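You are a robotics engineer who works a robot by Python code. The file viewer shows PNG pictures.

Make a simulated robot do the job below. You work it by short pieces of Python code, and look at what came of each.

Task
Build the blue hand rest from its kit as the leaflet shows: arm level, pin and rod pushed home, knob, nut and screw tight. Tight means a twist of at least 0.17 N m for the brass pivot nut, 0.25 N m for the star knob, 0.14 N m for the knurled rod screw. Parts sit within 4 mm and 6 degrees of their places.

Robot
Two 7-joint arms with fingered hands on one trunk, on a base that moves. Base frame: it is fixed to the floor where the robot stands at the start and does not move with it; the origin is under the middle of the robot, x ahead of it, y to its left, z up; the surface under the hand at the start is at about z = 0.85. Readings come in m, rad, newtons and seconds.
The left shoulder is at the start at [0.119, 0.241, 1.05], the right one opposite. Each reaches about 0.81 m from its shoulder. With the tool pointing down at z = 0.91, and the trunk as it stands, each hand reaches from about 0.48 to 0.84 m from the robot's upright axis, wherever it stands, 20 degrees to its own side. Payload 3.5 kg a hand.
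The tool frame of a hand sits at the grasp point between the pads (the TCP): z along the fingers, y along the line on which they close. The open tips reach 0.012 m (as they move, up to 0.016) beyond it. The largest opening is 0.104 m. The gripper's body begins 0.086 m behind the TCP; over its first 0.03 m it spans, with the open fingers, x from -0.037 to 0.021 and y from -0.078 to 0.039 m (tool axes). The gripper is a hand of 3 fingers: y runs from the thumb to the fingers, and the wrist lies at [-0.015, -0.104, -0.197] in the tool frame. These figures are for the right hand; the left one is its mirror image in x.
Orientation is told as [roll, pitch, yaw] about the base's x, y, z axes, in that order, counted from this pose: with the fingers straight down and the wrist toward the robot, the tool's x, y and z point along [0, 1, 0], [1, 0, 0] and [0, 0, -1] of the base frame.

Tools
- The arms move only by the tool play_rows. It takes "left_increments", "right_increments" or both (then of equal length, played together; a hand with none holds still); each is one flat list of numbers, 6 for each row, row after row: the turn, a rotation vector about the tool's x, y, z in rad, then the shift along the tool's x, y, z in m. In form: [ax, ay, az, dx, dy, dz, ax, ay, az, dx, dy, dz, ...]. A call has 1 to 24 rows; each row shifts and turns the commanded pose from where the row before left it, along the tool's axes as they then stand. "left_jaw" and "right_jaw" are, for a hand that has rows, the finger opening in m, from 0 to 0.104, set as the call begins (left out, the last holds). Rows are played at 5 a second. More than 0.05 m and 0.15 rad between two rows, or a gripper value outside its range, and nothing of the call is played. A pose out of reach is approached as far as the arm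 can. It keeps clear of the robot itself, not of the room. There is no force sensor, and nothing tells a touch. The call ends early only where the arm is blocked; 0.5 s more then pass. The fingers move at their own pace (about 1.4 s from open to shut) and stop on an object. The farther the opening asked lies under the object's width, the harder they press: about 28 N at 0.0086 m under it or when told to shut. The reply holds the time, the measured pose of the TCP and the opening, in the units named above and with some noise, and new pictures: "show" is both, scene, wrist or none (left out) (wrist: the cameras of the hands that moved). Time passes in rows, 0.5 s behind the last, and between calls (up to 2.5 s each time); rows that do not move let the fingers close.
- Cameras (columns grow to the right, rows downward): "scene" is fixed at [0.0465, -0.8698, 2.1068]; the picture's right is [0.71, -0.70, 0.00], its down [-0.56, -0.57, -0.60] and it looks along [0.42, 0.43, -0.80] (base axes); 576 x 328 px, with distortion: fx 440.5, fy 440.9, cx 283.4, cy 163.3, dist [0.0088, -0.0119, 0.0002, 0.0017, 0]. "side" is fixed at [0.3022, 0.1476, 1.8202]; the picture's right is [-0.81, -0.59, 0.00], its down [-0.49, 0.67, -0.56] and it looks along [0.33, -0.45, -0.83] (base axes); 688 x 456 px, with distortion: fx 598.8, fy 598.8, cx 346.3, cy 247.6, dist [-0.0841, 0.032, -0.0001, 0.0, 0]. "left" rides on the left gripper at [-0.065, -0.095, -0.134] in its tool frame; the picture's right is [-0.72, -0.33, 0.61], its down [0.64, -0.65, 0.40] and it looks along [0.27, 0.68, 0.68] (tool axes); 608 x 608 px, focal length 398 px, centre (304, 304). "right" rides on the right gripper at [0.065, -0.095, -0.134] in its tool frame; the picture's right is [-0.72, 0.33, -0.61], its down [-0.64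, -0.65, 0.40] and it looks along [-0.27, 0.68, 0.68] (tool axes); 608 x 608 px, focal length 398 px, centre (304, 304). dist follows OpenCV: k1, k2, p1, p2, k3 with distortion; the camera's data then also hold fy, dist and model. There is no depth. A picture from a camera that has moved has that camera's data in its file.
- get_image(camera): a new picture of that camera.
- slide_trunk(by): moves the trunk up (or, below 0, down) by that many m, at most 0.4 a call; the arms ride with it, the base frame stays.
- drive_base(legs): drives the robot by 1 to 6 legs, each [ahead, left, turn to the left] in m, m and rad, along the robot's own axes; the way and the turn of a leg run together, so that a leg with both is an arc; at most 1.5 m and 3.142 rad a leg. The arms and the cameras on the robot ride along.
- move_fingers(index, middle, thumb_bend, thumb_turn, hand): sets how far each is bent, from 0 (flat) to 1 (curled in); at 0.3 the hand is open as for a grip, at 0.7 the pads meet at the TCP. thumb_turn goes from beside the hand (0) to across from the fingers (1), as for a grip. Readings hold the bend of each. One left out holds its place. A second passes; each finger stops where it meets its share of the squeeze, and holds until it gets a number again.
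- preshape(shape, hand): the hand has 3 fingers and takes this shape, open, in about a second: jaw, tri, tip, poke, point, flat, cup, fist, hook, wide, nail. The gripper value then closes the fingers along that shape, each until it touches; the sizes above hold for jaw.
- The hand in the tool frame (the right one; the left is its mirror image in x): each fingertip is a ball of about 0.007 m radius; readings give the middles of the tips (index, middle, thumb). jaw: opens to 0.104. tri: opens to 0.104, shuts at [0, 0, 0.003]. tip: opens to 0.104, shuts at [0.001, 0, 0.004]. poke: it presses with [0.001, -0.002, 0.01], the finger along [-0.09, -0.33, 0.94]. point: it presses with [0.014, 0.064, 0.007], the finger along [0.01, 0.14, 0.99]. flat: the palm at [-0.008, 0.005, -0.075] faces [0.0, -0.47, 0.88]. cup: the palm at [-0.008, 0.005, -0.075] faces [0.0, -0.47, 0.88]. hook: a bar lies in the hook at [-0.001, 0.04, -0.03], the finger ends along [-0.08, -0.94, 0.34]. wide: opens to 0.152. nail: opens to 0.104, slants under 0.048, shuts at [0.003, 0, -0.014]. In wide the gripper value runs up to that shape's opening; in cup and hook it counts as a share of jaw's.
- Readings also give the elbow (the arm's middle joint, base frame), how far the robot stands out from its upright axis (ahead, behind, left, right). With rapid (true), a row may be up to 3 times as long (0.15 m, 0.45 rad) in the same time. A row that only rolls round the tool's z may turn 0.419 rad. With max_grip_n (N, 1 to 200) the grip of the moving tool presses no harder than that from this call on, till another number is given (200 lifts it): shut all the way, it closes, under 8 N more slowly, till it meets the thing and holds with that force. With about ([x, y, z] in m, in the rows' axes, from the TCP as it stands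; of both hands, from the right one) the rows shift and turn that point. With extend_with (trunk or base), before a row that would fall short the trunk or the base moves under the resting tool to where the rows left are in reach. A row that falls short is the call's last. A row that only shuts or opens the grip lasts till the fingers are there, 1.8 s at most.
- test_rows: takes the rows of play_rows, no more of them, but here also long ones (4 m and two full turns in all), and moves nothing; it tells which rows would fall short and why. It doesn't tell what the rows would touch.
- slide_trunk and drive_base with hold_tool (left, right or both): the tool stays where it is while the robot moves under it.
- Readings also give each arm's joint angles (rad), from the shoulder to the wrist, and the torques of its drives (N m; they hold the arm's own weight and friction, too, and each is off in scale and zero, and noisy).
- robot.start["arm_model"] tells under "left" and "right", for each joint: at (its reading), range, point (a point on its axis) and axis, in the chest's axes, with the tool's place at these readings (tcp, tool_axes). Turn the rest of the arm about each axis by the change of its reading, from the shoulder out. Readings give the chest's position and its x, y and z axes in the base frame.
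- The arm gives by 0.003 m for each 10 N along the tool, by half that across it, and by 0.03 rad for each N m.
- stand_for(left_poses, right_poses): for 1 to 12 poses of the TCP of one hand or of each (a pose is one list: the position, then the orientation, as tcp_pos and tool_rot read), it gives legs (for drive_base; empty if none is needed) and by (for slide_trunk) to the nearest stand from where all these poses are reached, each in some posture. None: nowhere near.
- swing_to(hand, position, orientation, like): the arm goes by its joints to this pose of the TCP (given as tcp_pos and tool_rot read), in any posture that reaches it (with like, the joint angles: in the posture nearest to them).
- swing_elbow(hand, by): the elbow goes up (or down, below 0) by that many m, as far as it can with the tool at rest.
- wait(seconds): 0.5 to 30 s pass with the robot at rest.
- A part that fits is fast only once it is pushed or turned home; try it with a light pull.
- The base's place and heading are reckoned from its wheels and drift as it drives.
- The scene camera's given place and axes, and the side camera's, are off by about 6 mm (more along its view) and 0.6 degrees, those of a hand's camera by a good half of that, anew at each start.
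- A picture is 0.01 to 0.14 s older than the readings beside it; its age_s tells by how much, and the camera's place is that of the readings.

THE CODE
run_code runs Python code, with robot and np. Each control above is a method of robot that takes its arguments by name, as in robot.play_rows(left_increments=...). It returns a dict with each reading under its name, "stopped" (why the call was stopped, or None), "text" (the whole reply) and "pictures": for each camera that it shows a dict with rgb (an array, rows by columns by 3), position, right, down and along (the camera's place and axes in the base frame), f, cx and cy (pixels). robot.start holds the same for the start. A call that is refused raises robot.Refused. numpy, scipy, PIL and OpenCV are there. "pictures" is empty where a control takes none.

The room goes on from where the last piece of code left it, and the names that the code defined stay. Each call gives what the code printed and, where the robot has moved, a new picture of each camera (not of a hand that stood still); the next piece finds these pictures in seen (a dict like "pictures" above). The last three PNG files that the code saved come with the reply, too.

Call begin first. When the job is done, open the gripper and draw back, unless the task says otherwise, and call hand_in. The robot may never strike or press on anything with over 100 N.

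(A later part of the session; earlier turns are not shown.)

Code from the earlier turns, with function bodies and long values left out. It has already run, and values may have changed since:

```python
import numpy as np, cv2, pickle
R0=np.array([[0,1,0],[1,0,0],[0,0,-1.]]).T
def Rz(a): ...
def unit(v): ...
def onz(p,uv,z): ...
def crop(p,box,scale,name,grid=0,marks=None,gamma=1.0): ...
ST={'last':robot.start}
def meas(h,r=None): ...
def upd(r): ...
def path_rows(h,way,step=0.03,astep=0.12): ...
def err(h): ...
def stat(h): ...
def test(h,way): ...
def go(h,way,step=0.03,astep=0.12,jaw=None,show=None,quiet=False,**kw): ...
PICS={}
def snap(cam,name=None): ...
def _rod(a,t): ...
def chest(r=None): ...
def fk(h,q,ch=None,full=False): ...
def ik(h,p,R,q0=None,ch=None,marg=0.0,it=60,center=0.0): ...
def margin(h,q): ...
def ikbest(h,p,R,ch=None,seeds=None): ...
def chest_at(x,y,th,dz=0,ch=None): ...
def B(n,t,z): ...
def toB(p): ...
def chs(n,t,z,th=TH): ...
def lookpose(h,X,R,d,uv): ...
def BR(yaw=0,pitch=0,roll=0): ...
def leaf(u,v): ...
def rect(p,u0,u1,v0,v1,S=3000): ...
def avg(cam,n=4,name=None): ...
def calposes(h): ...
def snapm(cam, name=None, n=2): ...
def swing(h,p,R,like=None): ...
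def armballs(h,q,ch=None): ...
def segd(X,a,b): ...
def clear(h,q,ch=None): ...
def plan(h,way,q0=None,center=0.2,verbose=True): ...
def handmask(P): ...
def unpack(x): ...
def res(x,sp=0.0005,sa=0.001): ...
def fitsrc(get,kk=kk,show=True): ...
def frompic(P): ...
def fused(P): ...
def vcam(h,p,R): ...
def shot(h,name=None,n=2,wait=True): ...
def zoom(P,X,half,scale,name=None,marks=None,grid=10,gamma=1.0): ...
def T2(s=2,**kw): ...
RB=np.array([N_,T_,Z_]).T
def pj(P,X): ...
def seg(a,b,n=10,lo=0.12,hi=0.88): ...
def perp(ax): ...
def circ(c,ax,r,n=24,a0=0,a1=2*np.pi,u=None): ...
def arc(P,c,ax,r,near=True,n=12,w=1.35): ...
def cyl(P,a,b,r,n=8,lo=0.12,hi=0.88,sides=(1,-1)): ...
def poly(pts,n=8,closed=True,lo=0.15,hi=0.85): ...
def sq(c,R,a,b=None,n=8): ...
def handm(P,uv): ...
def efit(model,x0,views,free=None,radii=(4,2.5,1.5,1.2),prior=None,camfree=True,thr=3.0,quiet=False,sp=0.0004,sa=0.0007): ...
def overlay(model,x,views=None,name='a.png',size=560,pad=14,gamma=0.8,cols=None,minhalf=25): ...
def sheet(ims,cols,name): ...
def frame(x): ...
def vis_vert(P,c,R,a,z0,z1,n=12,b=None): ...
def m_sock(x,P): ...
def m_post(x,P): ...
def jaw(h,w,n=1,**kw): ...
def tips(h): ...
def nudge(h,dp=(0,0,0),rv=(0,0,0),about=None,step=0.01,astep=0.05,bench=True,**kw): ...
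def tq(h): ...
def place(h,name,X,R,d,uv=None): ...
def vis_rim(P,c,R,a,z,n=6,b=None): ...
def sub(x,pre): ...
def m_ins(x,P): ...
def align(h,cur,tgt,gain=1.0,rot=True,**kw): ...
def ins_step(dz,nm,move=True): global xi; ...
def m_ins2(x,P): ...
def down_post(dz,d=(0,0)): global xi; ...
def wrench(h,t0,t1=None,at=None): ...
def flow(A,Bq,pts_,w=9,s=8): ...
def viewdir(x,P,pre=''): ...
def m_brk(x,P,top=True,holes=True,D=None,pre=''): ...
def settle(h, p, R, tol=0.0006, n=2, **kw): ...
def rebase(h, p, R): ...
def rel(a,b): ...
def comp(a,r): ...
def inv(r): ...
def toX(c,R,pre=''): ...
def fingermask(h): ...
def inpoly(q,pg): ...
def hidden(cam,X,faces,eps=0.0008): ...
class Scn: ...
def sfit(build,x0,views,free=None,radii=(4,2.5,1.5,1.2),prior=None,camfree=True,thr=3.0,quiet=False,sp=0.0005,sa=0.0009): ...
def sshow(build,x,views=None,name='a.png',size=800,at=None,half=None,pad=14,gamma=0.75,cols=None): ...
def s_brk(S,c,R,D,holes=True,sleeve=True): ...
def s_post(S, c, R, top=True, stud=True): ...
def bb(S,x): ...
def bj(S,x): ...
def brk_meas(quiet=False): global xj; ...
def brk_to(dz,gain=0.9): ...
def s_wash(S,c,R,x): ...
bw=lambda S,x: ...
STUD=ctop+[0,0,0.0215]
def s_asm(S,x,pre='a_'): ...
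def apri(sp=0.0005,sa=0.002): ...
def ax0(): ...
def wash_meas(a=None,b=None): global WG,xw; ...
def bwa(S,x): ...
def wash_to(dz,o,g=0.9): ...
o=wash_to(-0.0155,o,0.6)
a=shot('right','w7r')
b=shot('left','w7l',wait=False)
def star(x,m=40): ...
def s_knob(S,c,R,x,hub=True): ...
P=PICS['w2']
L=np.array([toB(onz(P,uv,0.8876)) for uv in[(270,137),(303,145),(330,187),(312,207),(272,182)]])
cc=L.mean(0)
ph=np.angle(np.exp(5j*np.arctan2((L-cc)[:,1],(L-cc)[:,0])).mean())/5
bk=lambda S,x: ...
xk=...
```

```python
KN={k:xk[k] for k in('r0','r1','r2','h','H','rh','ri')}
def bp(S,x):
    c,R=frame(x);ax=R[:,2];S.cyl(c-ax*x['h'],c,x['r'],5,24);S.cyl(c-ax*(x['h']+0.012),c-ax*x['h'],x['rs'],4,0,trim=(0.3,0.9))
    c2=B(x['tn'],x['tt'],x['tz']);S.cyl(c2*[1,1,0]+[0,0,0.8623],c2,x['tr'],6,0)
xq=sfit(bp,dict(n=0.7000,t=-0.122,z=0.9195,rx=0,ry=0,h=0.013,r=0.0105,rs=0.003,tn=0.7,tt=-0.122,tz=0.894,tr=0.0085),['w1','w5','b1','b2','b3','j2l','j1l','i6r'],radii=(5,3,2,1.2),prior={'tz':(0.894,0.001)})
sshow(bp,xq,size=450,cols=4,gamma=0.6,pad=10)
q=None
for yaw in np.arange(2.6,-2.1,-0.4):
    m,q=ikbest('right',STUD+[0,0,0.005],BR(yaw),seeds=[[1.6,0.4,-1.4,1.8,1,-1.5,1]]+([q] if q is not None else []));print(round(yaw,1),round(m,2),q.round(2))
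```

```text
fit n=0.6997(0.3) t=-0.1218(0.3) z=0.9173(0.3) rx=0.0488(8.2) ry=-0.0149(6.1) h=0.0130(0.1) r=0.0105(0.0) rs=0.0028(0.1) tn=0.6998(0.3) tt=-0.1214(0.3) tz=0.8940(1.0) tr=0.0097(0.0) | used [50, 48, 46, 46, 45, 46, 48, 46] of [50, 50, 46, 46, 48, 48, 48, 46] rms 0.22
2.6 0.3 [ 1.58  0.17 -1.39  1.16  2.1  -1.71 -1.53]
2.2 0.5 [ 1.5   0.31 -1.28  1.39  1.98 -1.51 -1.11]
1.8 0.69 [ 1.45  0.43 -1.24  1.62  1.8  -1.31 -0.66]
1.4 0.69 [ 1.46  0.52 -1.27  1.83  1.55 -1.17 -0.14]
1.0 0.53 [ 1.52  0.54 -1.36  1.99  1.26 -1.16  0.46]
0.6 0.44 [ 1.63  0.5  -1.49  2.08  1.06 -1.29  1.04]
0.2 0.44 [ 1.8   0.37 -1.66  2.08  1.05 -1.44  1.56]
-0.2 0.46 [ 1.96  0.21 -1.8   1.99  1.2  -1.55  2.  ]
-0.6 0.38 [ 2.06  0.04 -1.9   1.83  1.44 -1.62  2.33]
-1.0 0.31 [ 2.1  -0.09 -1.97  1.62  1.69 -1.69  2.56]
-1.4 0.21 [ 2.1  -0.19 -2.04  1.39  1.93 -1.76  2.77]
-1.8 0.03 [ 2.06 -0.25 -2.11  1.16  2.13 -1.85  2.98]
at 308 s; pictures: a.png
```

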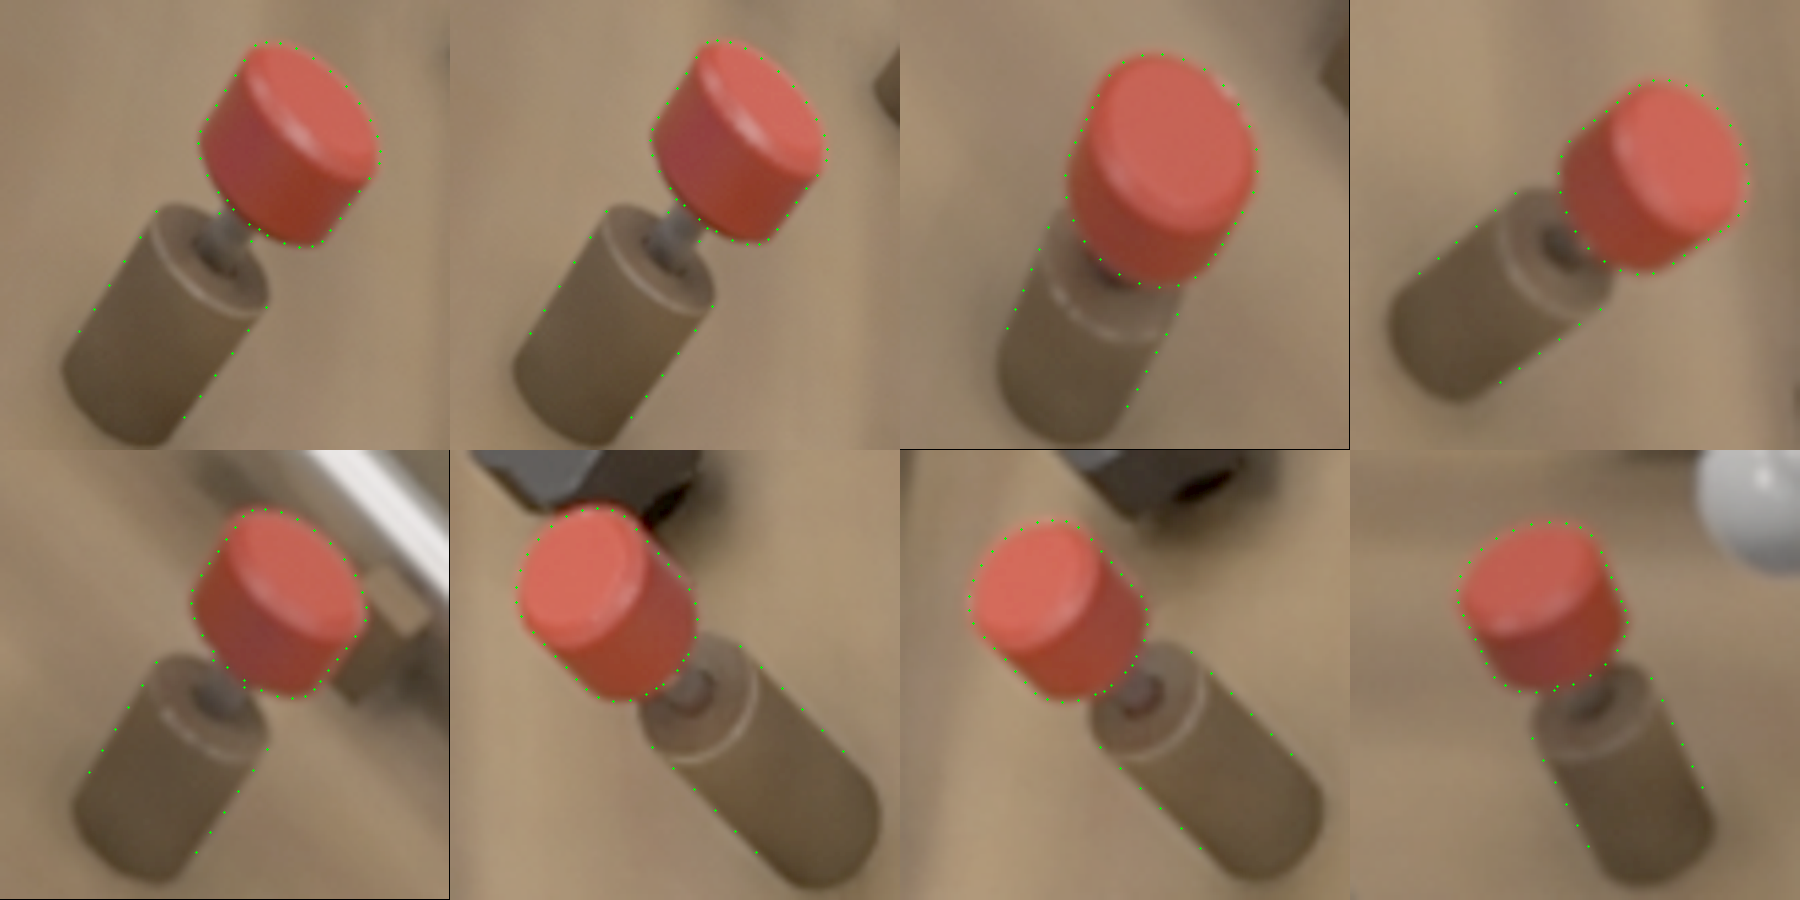

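```python
Rk_=BR(xk['yaw']+2*np.pi/5);pk=B(xk['n'],xk['t'],0.8815)
way=[(B(0.60,-0.25,1.17),BR(0.5)),(B(0.72,-0.25,1.10),Rk_),(pk+[0,0,0.06],Rk_)]
plan('right',way+[(pk,Rk_)])
go('right',way[:2],step=0.03)
upd(robot.preshape(shape='tri',hand='right'));jaw('right',0.048,6,max_grip_n=200);tips('right')
go('right',way[2:],step=0.025)
a=shot('right','n1');a['mask']=fingermask('right');d=a['tool'][0]-a['cmd'][0];print(toB(d))
go('right',[(pk-d*0.8+[0,0,0.012],Rk_)],step=0.012)
a=shot('right','n2');tips('right');print(rel(a['tool'],frame(xk))[0])
sshow(bk,xk,[a],size=800,at=pk+[0,0,0.01],half=0.07)
```

```text
plan [ 0.6  -0.25  1.17] clear 0.077 palm-post margin 0.42 err 0.0000 [ 1.77  0.68 -1.48  2.08  1.23 -1.28  0.96]
 plan [ 0.72 -0.25  1.1 ] clear 0.104 palm-post margin 0.56 err 0.0000 [ 1.43  0.38 -1.16  1.1   1.67 -1.29 -0.74]
 plan [ 0.72  -0.192  0.942] clear 0.046 cam-brk margin 0.54 err 0.0000 [ 1.17  0.13 -1.1   0.8   1.47 -1.09 -0.94]
 plan [ 0.72  -0.192  0.882] clear 0.048 cam-brk margin 0.40 err 0.0000 [ 1.11  0.   -1.02  0.5   1.46 -1.02 -1.18]
right t 310.9 p [ 0.6523 -0.3964  1.099 ] rpy [ 0.003 -0.001  1.166] w 0.0357 err mm [ 1.4  0.2 -1. ] mrad [2. 2. 6.] q [1.468, 0.384, -1.246, 1.086, 1.747, -1.244, -0.764]
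tri w 0.0467 [[0.0091, 0.0312, 0.0037], [-0.0086, 0.0309, 0.0045], [-0.0004, -0.0314, 0.0032]] [0.52, 0.52, 0.52, 1.0]
right t 316.4 p [ 0.6614 -0.3398  0.9397] rpy [0.001 0.003 1.165] w 0.0467 err mm [-1.3 -0.4 -1.8] mrad [-2.  2.  5.] q [1.239, 0.154, -1.304, 0.791, 1.669, -1.002, -0.951]
[-0.0011 -0.0005 -0.0016]
right t 318.0 p [ 0.6634 -0.3388  0.8941] rpy [0.002 0.001 1.165] w 0.0467 err mm [-0.2  0.4 -0.7] mrad [-0.  2.  5.] q [1.176, 0.054, -1.264, 0.569, 1.684, -0.97, -1.127]
tri w 0.0467 [[0.0091, 0.0312, 0.0037], [-0.0086, 0.0309, 0.0045], [-0.0004, -0.0314, 0.0032]] [0.52, 0.52, 0.52, 1.0]
[ 0.0005 -0.0006  0.0087]
at 318 s; pictures: scene, right, side, a.png
```

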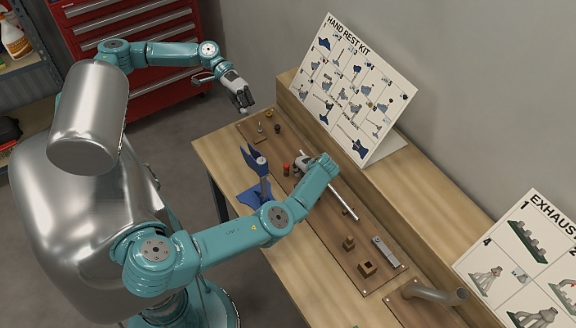

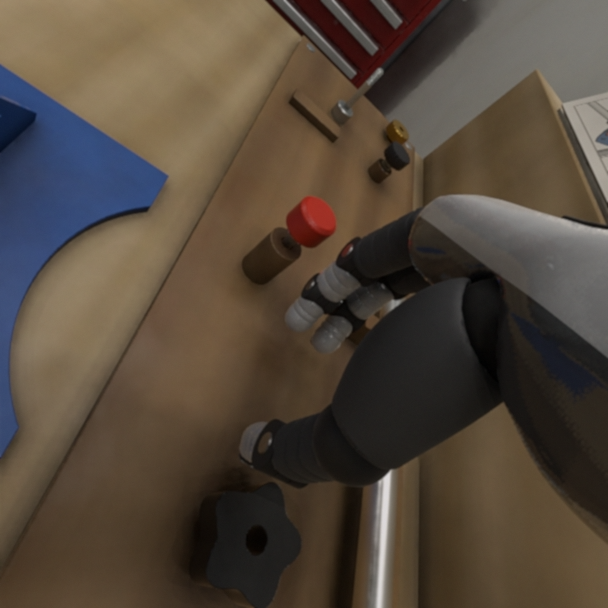

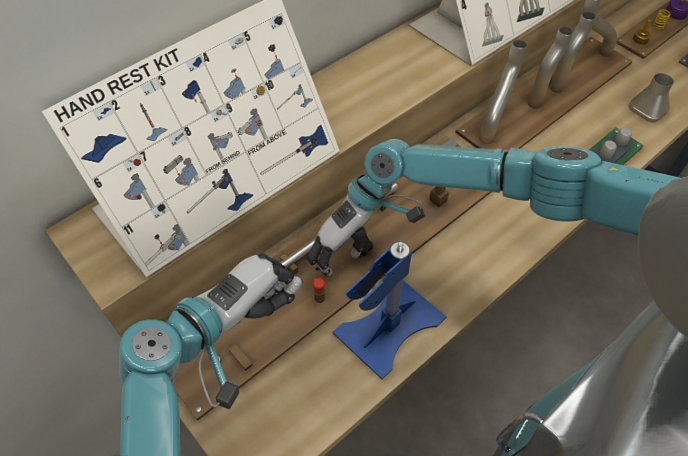

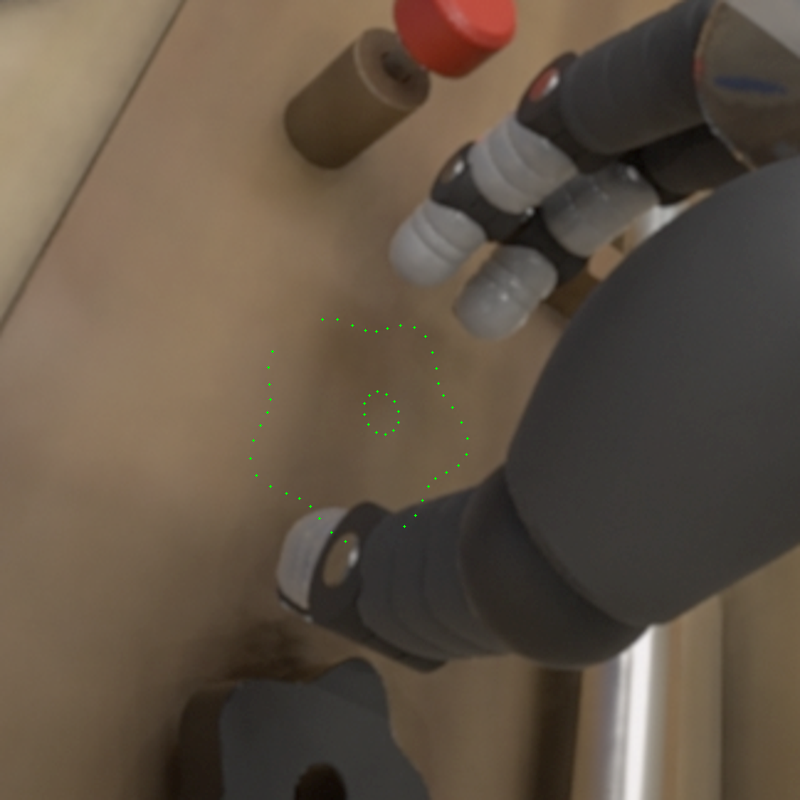

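```python
ims=[]
for k in('w7l','w7r','n1','n2'):
    P=PICS[k];ims.append(zoom(P,B(0.7195,-0.21,0.88),130,2.2,marks=[frame(xk)[0]],grid=0,gamma=0.7))
sheet(ims,2,'a.png')
l=snap('left');crop(l,(330,350,608,608),3.5,'b.png',gamma=0.7)
print(toB(onz(PICS['n2'],(256,540),0.8849)))
```

```text
[ 0.7249 -0.2516  0.8849]
at 318 s; pictures: a.png, b.png
```

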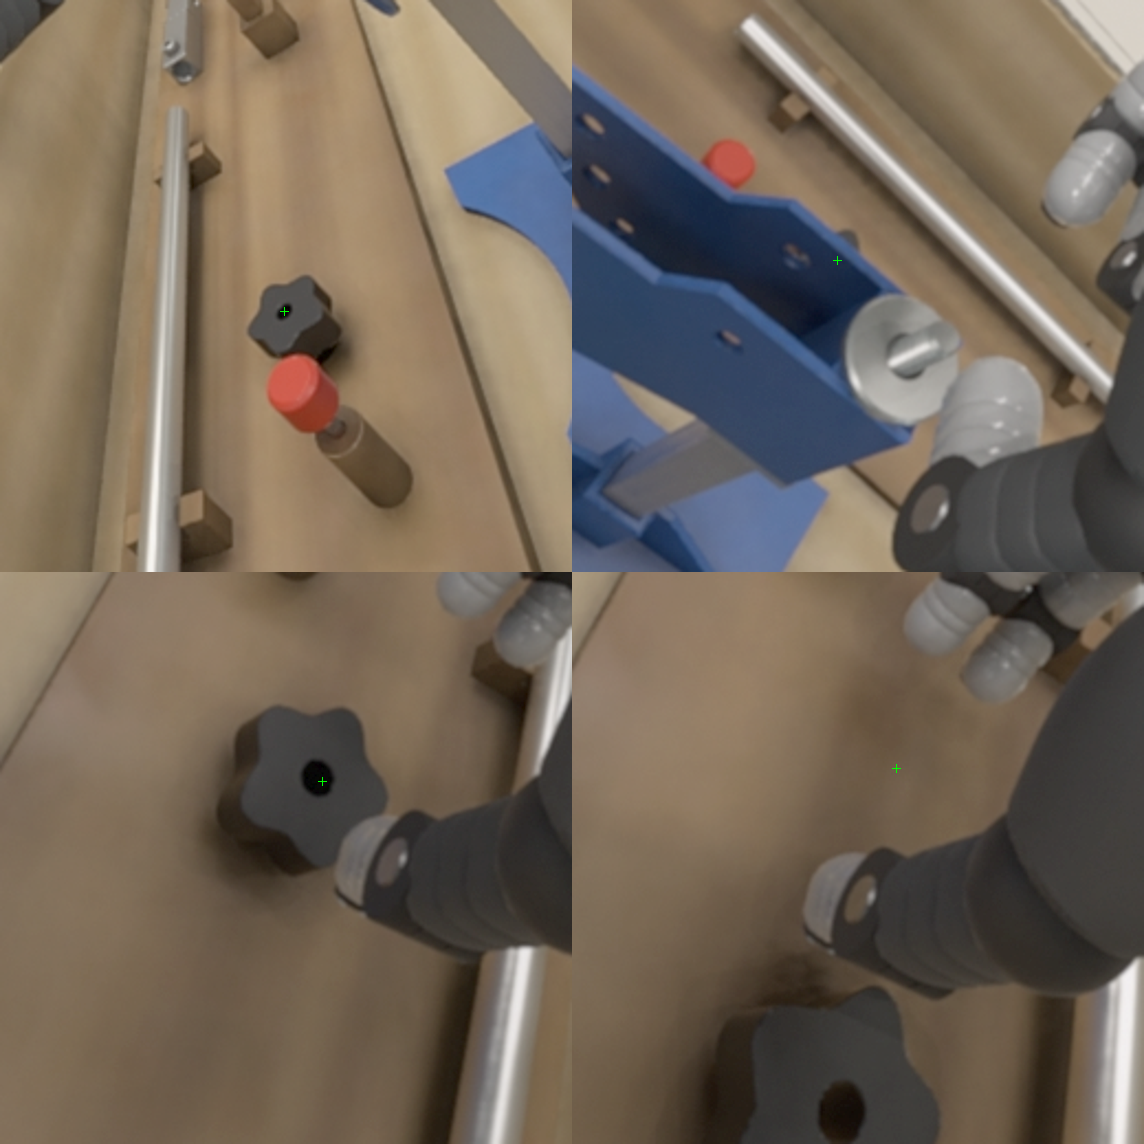

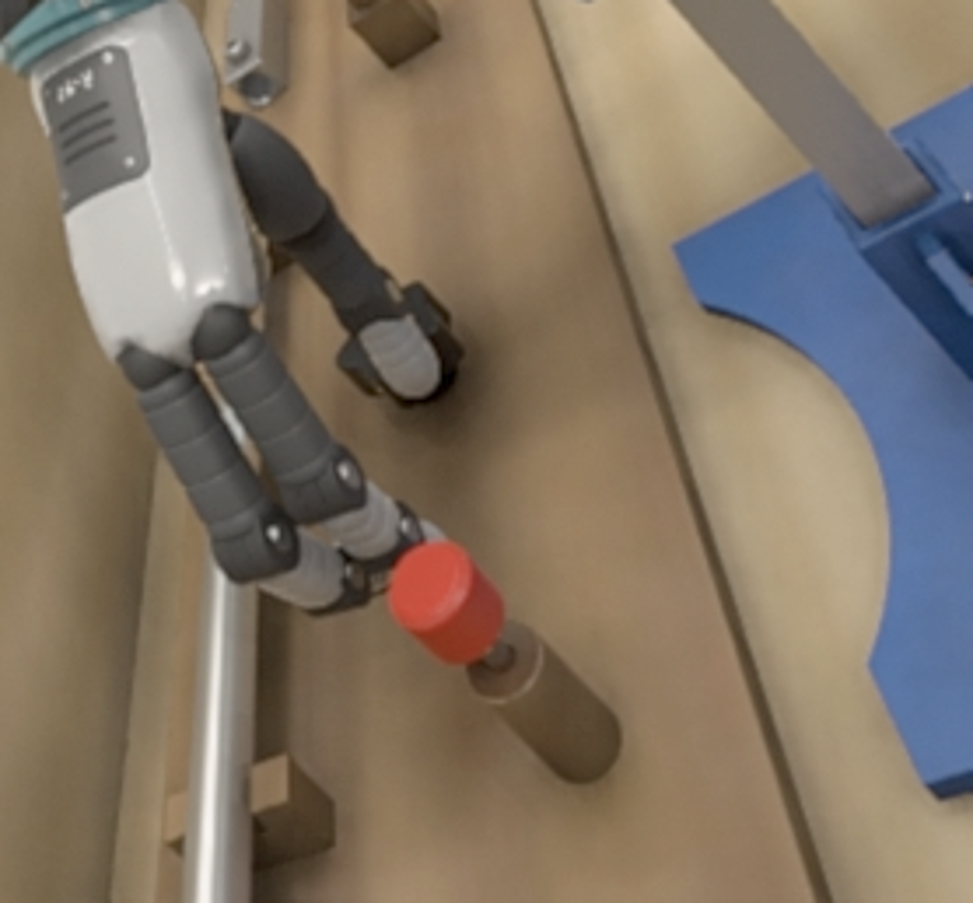

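```python
for k in('w7r','n1','n2'):
    r=PICS[k]['read'];print(k,r['clock'],r['chest position'],r['trunk travel left (down, up)'],r['right_elbow'],r['right_joint torques'],r['right_bend'],r['robot x, y, heading'])
print(ST['last']['text'])
a=snap('right');crop(a,(150,400,360,608),4,'a.png',gamma=0.6);
```

```text
w7r 308.1 [0.1331, -0.2051, 1.298] [-0.393, 0.361] [0.375, -0.5775, 1.3013] [12.94, -0.56, 6.74, -0.42, -0.61, -0.05, 0.11] [0.68, 0.93, 0.47, 1.0] [0.1097, -0.2032, -0.214]
n1 316.9 [0.1329, -0.2053, 1.297] [-0.393, 0.361] [0.3711, -0.5241, 1.1876] [17.06, -0.67, 5.03, 1.93, 0.45, 0.17, 0.05] [0.52, 0.52, 0.52, 1.0] [0.1097, -0.2032, -0.214]
n2 318.5 [0.1329, -0.2052, 1.297] [-0.393, 0.361] [0.3734, -0.4934, 1.1711] [16.56, -0.98, 3.96, 2.5, 0.43, 0.1, 0.08] [0.52, 0.52, 0.52, 1.0] [0.1097, -0.2032, -0.214]
clock: 318.5
left_tcp_pos: [0.6165, -0.1473, 1.111]
left_tool_rot: [0.003, -0.652, -1.613]
left_width: 0.096
left_shape: fist
left_bend: [1.0, 1.0, 0.86, 0.85]
left_fingertips: [[-0.0056, -0.0053, -0.0579], [0.0096, -0.0068, -0.0568], [-0.0198, 0.0174, -0.0203]]
left_joint angles: [1.183, 1.012, -1.237, 1.593, 2.588, -0.864, -1.401]
left_joint torques: [10.34, 2.74, 6.3, 1.25, 0.72, 0.09, -0.05]
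left_elbow: [0.42, 0.2248, 1.2237]
right_tcp_pos: [0.6634, -0.3389, 0.8942]
right_tool_rot: [0.001, 0.003, 1.165]
right_width: 0.0467
right_shape: tri
right_bend: [0.52, 0.52, 0.52, 1.0]
right_fingertips: [[0.0091, 0.0312, 0.0037], [-0.0086, 0.0309, 0.0045], [-0.0004, -0.0314, 0.0032]]
right_joint angles: [1.176, 0.054, -1.265, 0.572, 1.682, -0.969, -1.124]
right_joint torques: [16.56, -0.98, 3.96, 2.5, 0.43, 0.1, 0.08]
right_elbow: [0.3734, -0.4934, 1.1711]
trunk travel left (down, up): [-0.393, 0.361]
robot x, y, heading: [0.1097, -0.2032, -0.214]
stands out: [0.616, 0.24, 0.552, 0.303]
chest position: [0.1329, -0.2052, 1.297]
chest axes: [[0.9751, -0.2118, -0.0656], [0.2123, 0.9772, 0.0], [0.0641, -0.0139, 0.9978]]
at 318 s; pictures: a.png
```

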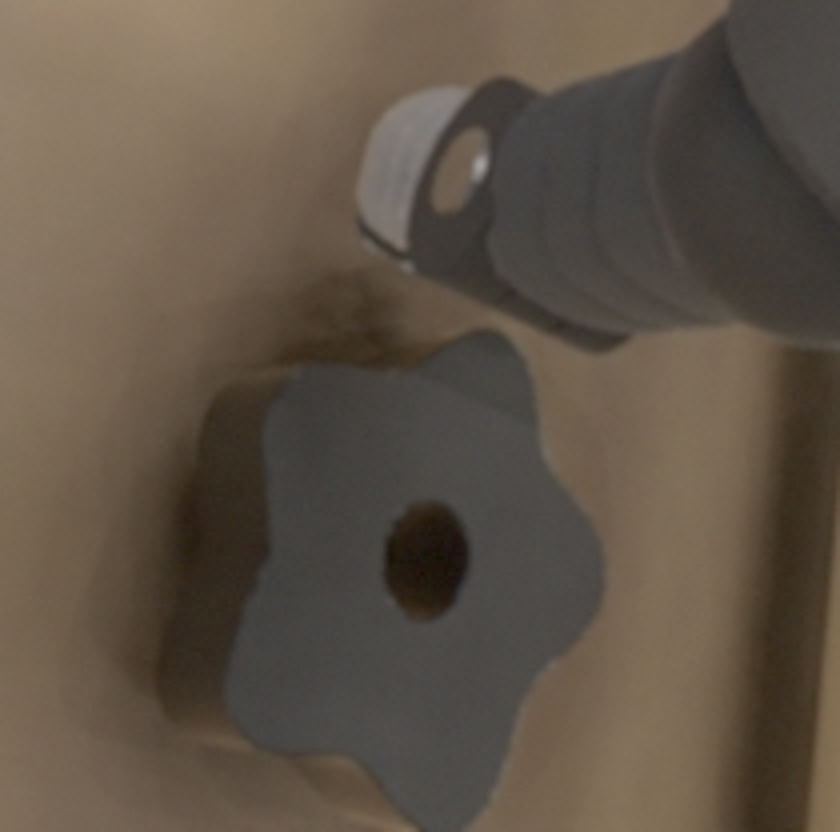

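```python
a0=PICS['n2']
nudge('right',(0,0,0.05),step=0.01)
nudge('right',(0.005,-0.06,0),step=0.015)
a=shot('right','n3');b=shot('left','n3l',wait=False);a['mask']=fingermask('right')
L=np.array([toB(onz(a0,(150+u/4,400+v/4),0.8849)) for u,v in[(485,330),(603,572),(440,830),(235,720),(280,395)]]);cc=L.mean(0)
ph=np.angle(np.exp(5j*np.arctan2((L-cc)[:,1],(L-cc)[:,0])).mean())/5;print(cc,ph)
xk.update(n=cc[0],t=cc[1],yaw=ph)
xk=sfit(bk,xk,[a0,a,b],['n','t','z','yaw'],radii=(4,2,1.2),prior={'z':(0.8849,0.0004)})
sshow(bk,xk,size=500,gamma=0.5,pad=30)
```

```text
right t 319.8 p [ 0.6623 -0.3394  0.9448] rpy [-0.001  0.003  1.165] w 0.0467 err mm [-1.3 -0.2  0. ] mrad [-3.  0.  5.] q [1.253, 0.164, -1.328, 0.808, 1.688, -0.997, -0.939]
right t 321.3 p [ 0.6565 -0.3992  0.9445] rpy [0.001 0.003 1.165] w 0.0467 err mm [ 0.7 -0.3 -0.3] mrad [-2.  2.  5.] q [1.232, 0.284, -1.274, 0.845, 1.712, -1.051, -1.03]
[ 0.7241 -0.2518  0.8849] 0.17888472291667945
fit n=0.7246(0.3) t=-0.2517(0.4) z=0.8853(0.3) yaw=0.1551(3.8) | used [40, 46, 55] of [50, 52, 56] rms 0.22
at 322 s; pictures: scene, right, side, a.png
```

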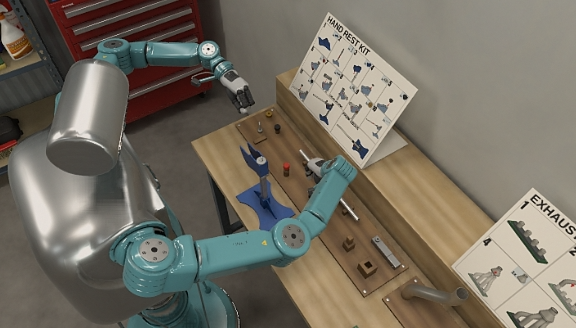

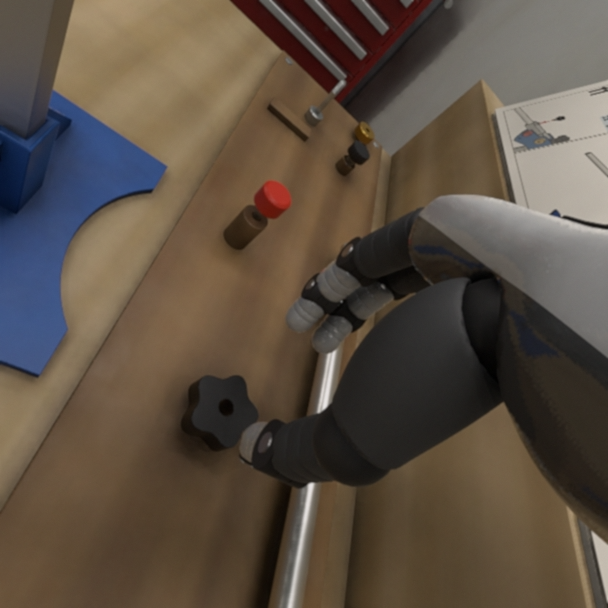

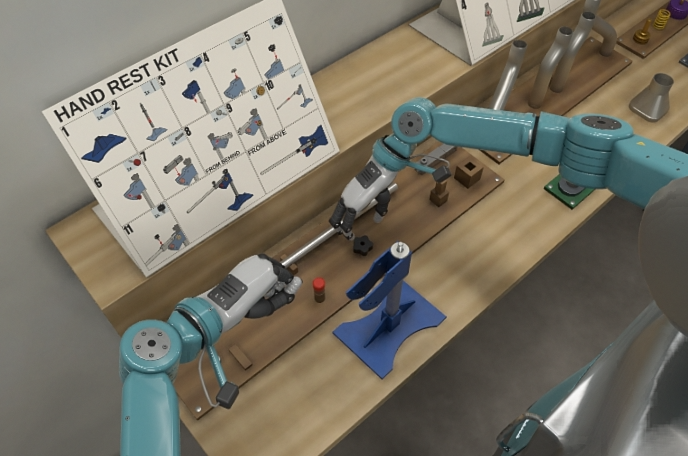

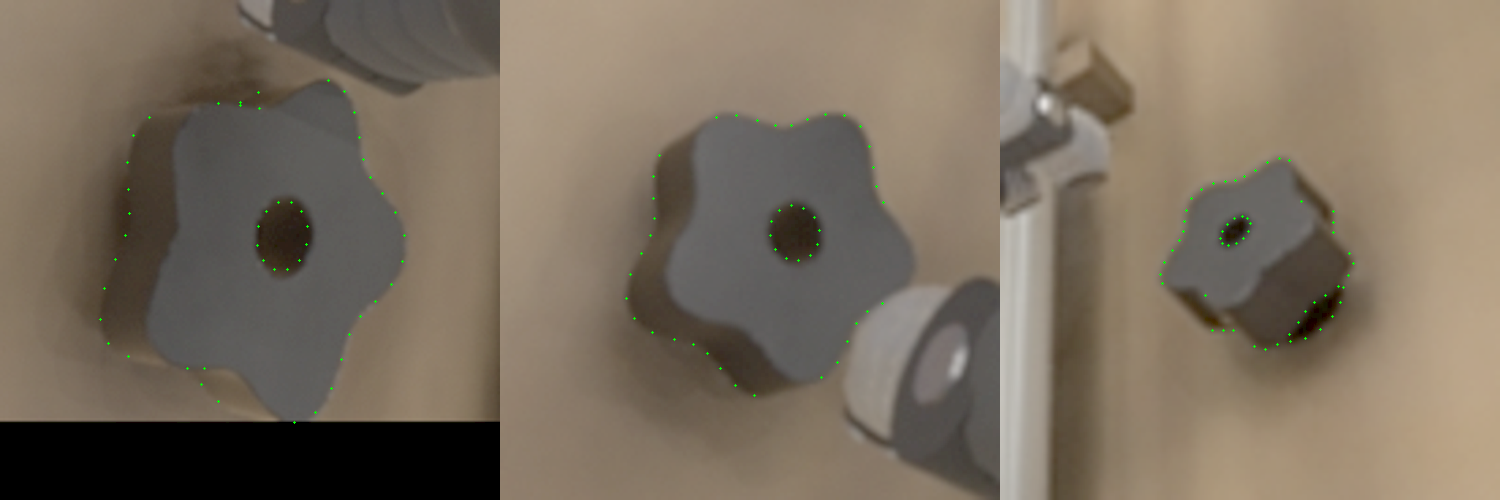

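```python
Rk_=BR(xk['yaw']+2*np.pi/5);pk=B(xk['n'],xk['t'],0.8815)+np.array([0.0006,0.0002,0.0006])
jaw('right',0.056,6)
ims=[]
for dz in(0.035,0.018,0.0):
    go('right',[(pk+[0,0,dz],Rk_)],step=0.006,quiet=True)
    a=shot('right','n4');a['mask']=fingermask('right')
    x2=sfit(bk,xk,[a],['n','t','yaw'],radii=(3,2,1.2),camfree=False);print(rel(a['tool'],frame(x2))[0]);ims.append(crop(a,(190,260,410,480),2.6,None,gamma=0.6))
    if np.hypot(x2['n']-xk['n'],x2['t']-xk['t'])>0.003: break
sheet(ims,3,'a.png')
```

```text
fit n=0.7243(0.1) t=-0.2516(0.1) yaw=0.1484(6.2) | used [34] of [52] rms 0.20
[ 0.0006 -0.      0.0319]
fit n=0.7233(0.1) t=-0.2516(0.1) yaw=0.1508(7.0) | used [35] of [52] rms 0.23
[ 0.0009 -0.0004  0.0141]
fit n=0.7234(0.1) t=-0.2524(0.1) yaw=0.1401(9.6) | used [29] of [52] rms 0.24
[ 0.0008 -0.0002 -0.0036]
at 328 s; pictures: scene, right, side, a.png
```

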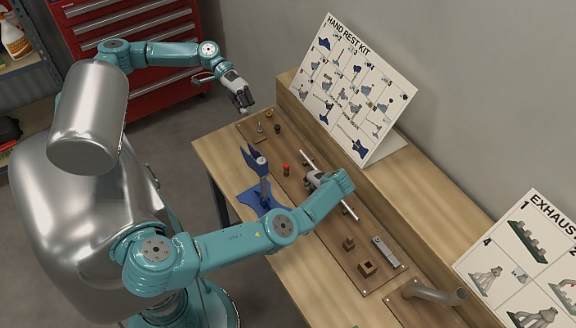

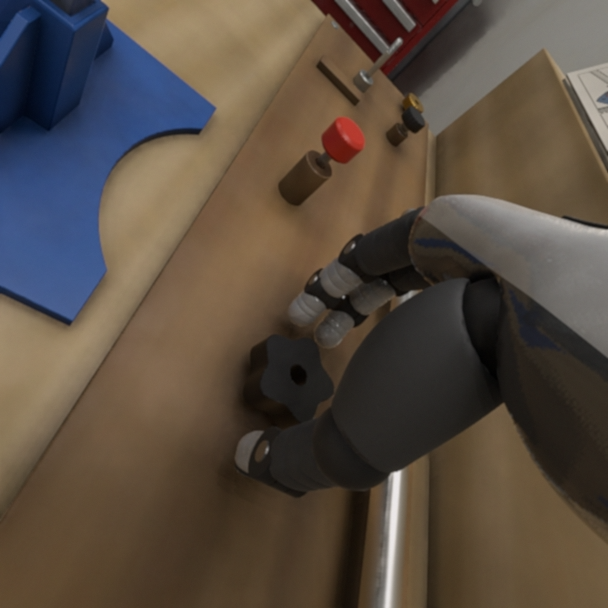

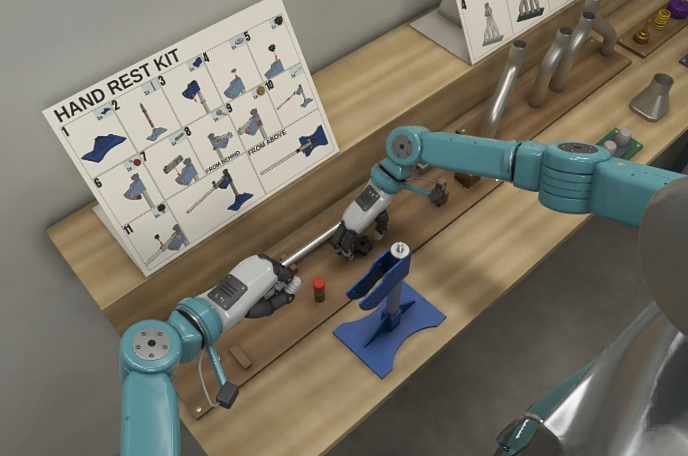

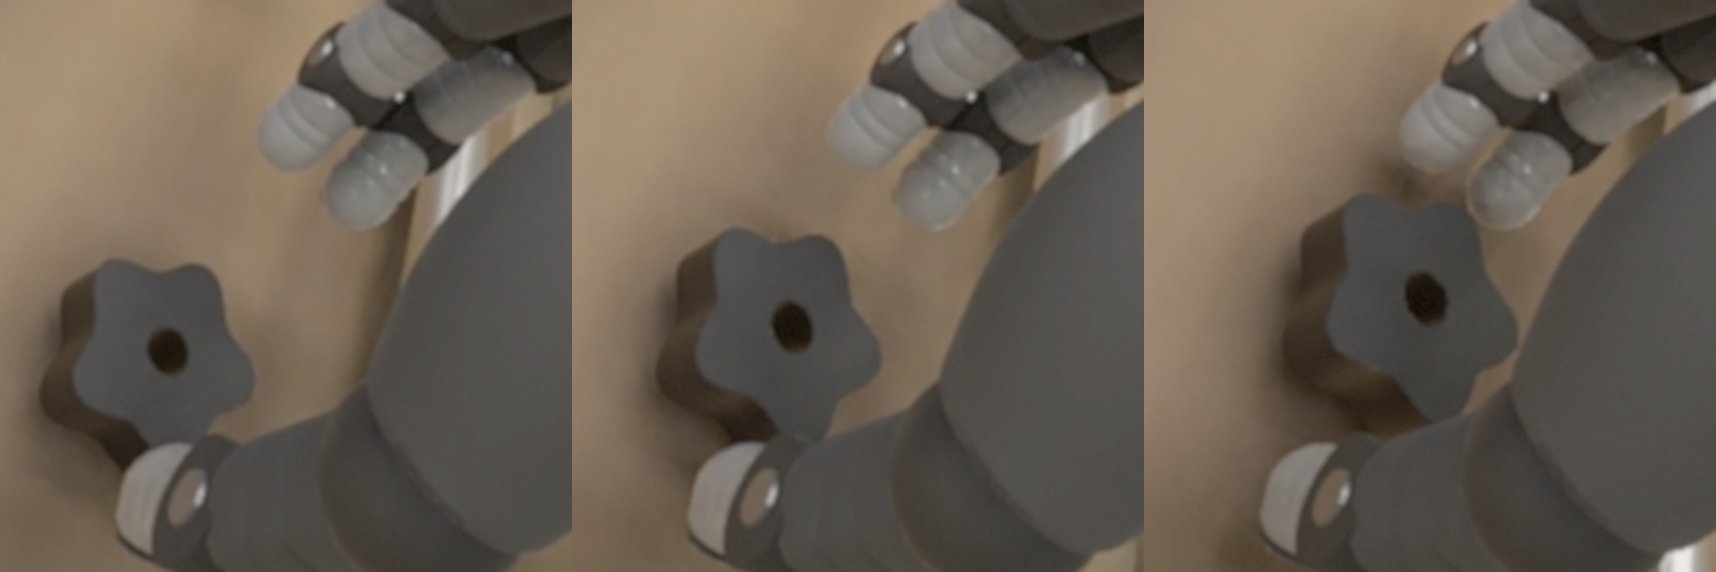

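```python
jaw('right',0.042,3);jaw('right',0.0,5,max_grip_n=15);tips('right');a=shot('right','n5')
nudge('right',(0,0,0.03),step=0.006);tips('right');b=shot('right','n6')
sheet([crop(P,(190,260,410,480),3.6,None,gamma=0.6) for P in(a,b)],2,'a.png')
```

```text
tri w 0.0239 [[0.0089, 0.019, 0.0044], [-0.0083, 0.0192, 0.004], [0.0001, -0.0194, 0.0029]] [0.61, 0.61, 0.6, 1.0]
right t 332.7 p [ 0.6549 -0.3994  0.9111] rpy [-0.002  0.002  1.2  ] w 0.0238 err mm [-0.7 -0.4 -1. ] mrad [-3. -1.  1.] q [1.201, 0.208, -1.279, 0.675, 1.761, -1.044, -1.196]
tri w 0.0238 [[0.0089, 0.019, 0.0044], [-0.0083, 0.0192, 0.004], [0.0001, -0.0194, 0.0029]] [0.61, 0.61, 0.6, 1.0]
at 333 s; pictures: scene, right, side, a.png
```

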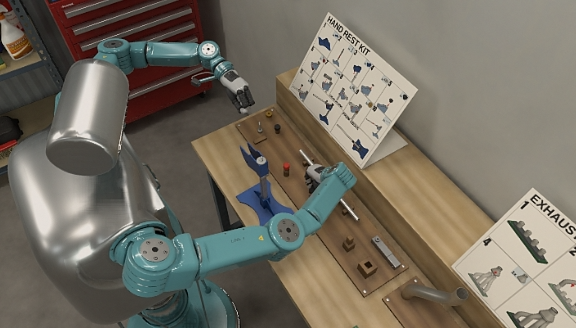

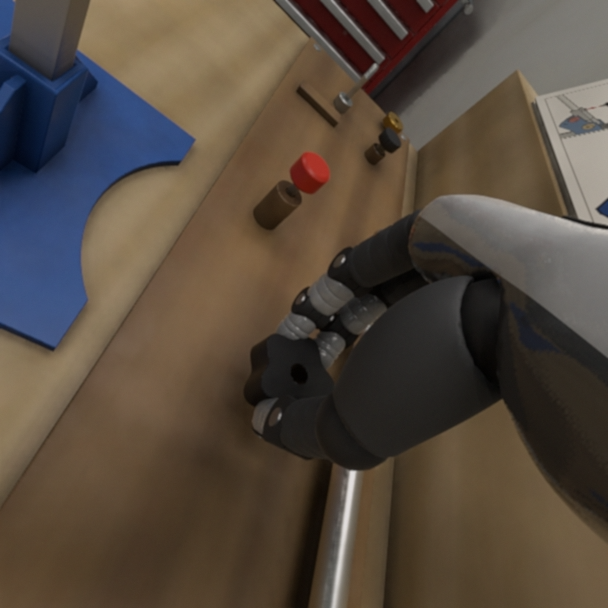

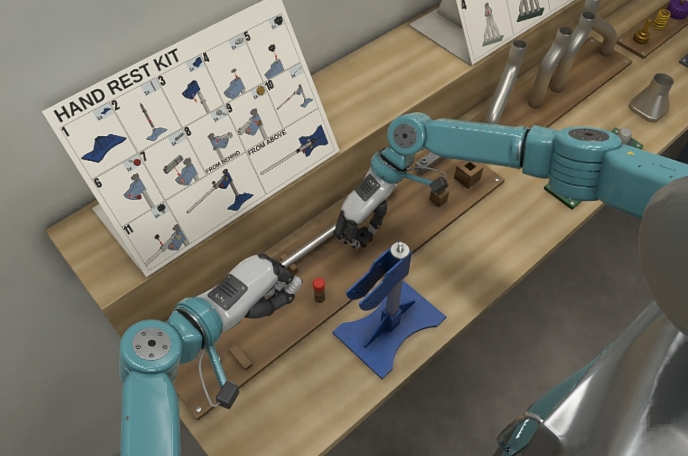

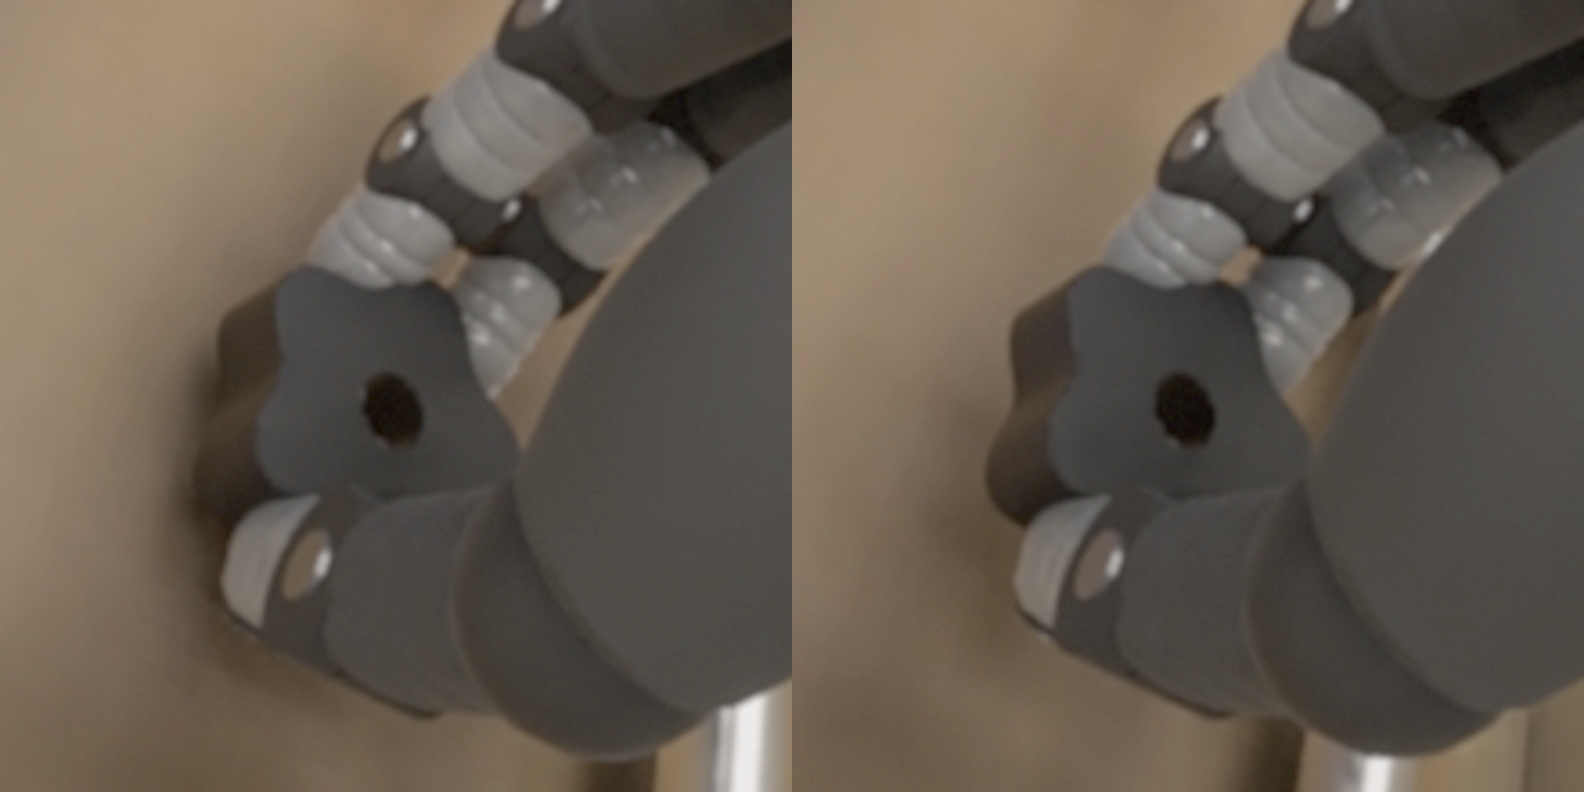

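```python
KG=(np.array([0.0006,0,-0.0036]),R0.T)
pt,Rt=comp((STUD+[0,0,0.0233+0.012],RB@Rz(1.45)),inv(KG))
way=[(B(0.72,-0.26,1.16),None),(pt+[0,0,0.015],Rt),(pt,Rt)]
go('right',way,step=0.025)
mK=np.full((608,608),255,np.uint8);cv2.fillPoly(mK,[np.array([[248,420],[258,396],[335,392],[345,350],[430,190],[608,205],[608,545],[500,405],[380,470],[300,460]],np.int32)],0)
def bka(S,x):
    c,R=s_asm(S,x);S.cyl(c,c+R[:,2]*0.0033,0.013,0,20)
    s_knob(S,*frame(x),KN)
    if S.vis and 'balls' in S.P:
        for b0,b1,r in S.P['balls']: S.cyl(b0,b1,r,0,0)
def finger_occ(h,tool=None):
    p,R=tool or meas(h);T=np.array(ST['last'][h+'_fingertips']);out=[]
    for i,t in enumerate(T):
        d=np.array([0,0.75,-0.66]) if i<2 else np.array([0,-0.25,-0.97])
        out.append((p+R@(t-d*0.007),p+R@(t+d*0.04),0.0095))
    return out
def knob_meas(show=False):
    global xn,KG
    a=shot('right','n7r');b=shot('left','n7l',wait=False);a['mask']=mK;b['balls']=finger_occ('right',a['tool'])
    xn=dict(toX(*comp(a['tool'],KG)),**ax0())
    xn=sfit(bka,xn,[a,b],radii=(3,2,1.2),prior=dict(apri(0.001,0.004),rx=(xn['rx'],0.03),ry=(xn['ry'],0.03)),quiet=True)
    c,R=frame(xn);ac,aR=frame(sub(xn,'a_'));o=aR.T@(c-R[:,2]*KN['H']-ac)-[0,0,0.020];KG=rel(a['tool'],(c,R));tl=aR.T@R[:,2]
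    print('hub bottom - stud top',(o*1000).round(2),'axis',tl[:2].round(3),'yaw %.3f'%xn['yaw'],'in tool',(KG[0]*1000).round(1),'dev',(toB(a['tool'][0]-a['cmd'][0])*1000).round(1),'asm',np.round([xn['a_'+k] for k in('n','t','z','yaw')],4))
    if show: sshow(bka,xn,size=800,at=STUD+[0,0,0.005],half=0.045,gamma=0.6)
    return o,tl
o,tl=knob_meas(True)
```

```text
right t 337.2 p [ 0.5237 -0.2996  1.1473] rpy [-0.001 -0.001  1.239] w 0.0238 err mm [-1.1  0.4 -1. ] mrad [ 1. -1.  2.] q [1.545, 0.511, -1.304, 1.789, 1.665, -1.169, -0.201]
hub bottom - stud top [ 0.04 -0.78 11.21] axis [-0.006 -0.018] yaw 1.434 in tool [ 0.1  0.4 -3.5] dev [-1.2 -0.3 -0.6] asm [ 0.5753 -0.1812  1.0966  0.0515]
at 338 s; pictures: scene, right, side, a.png
```

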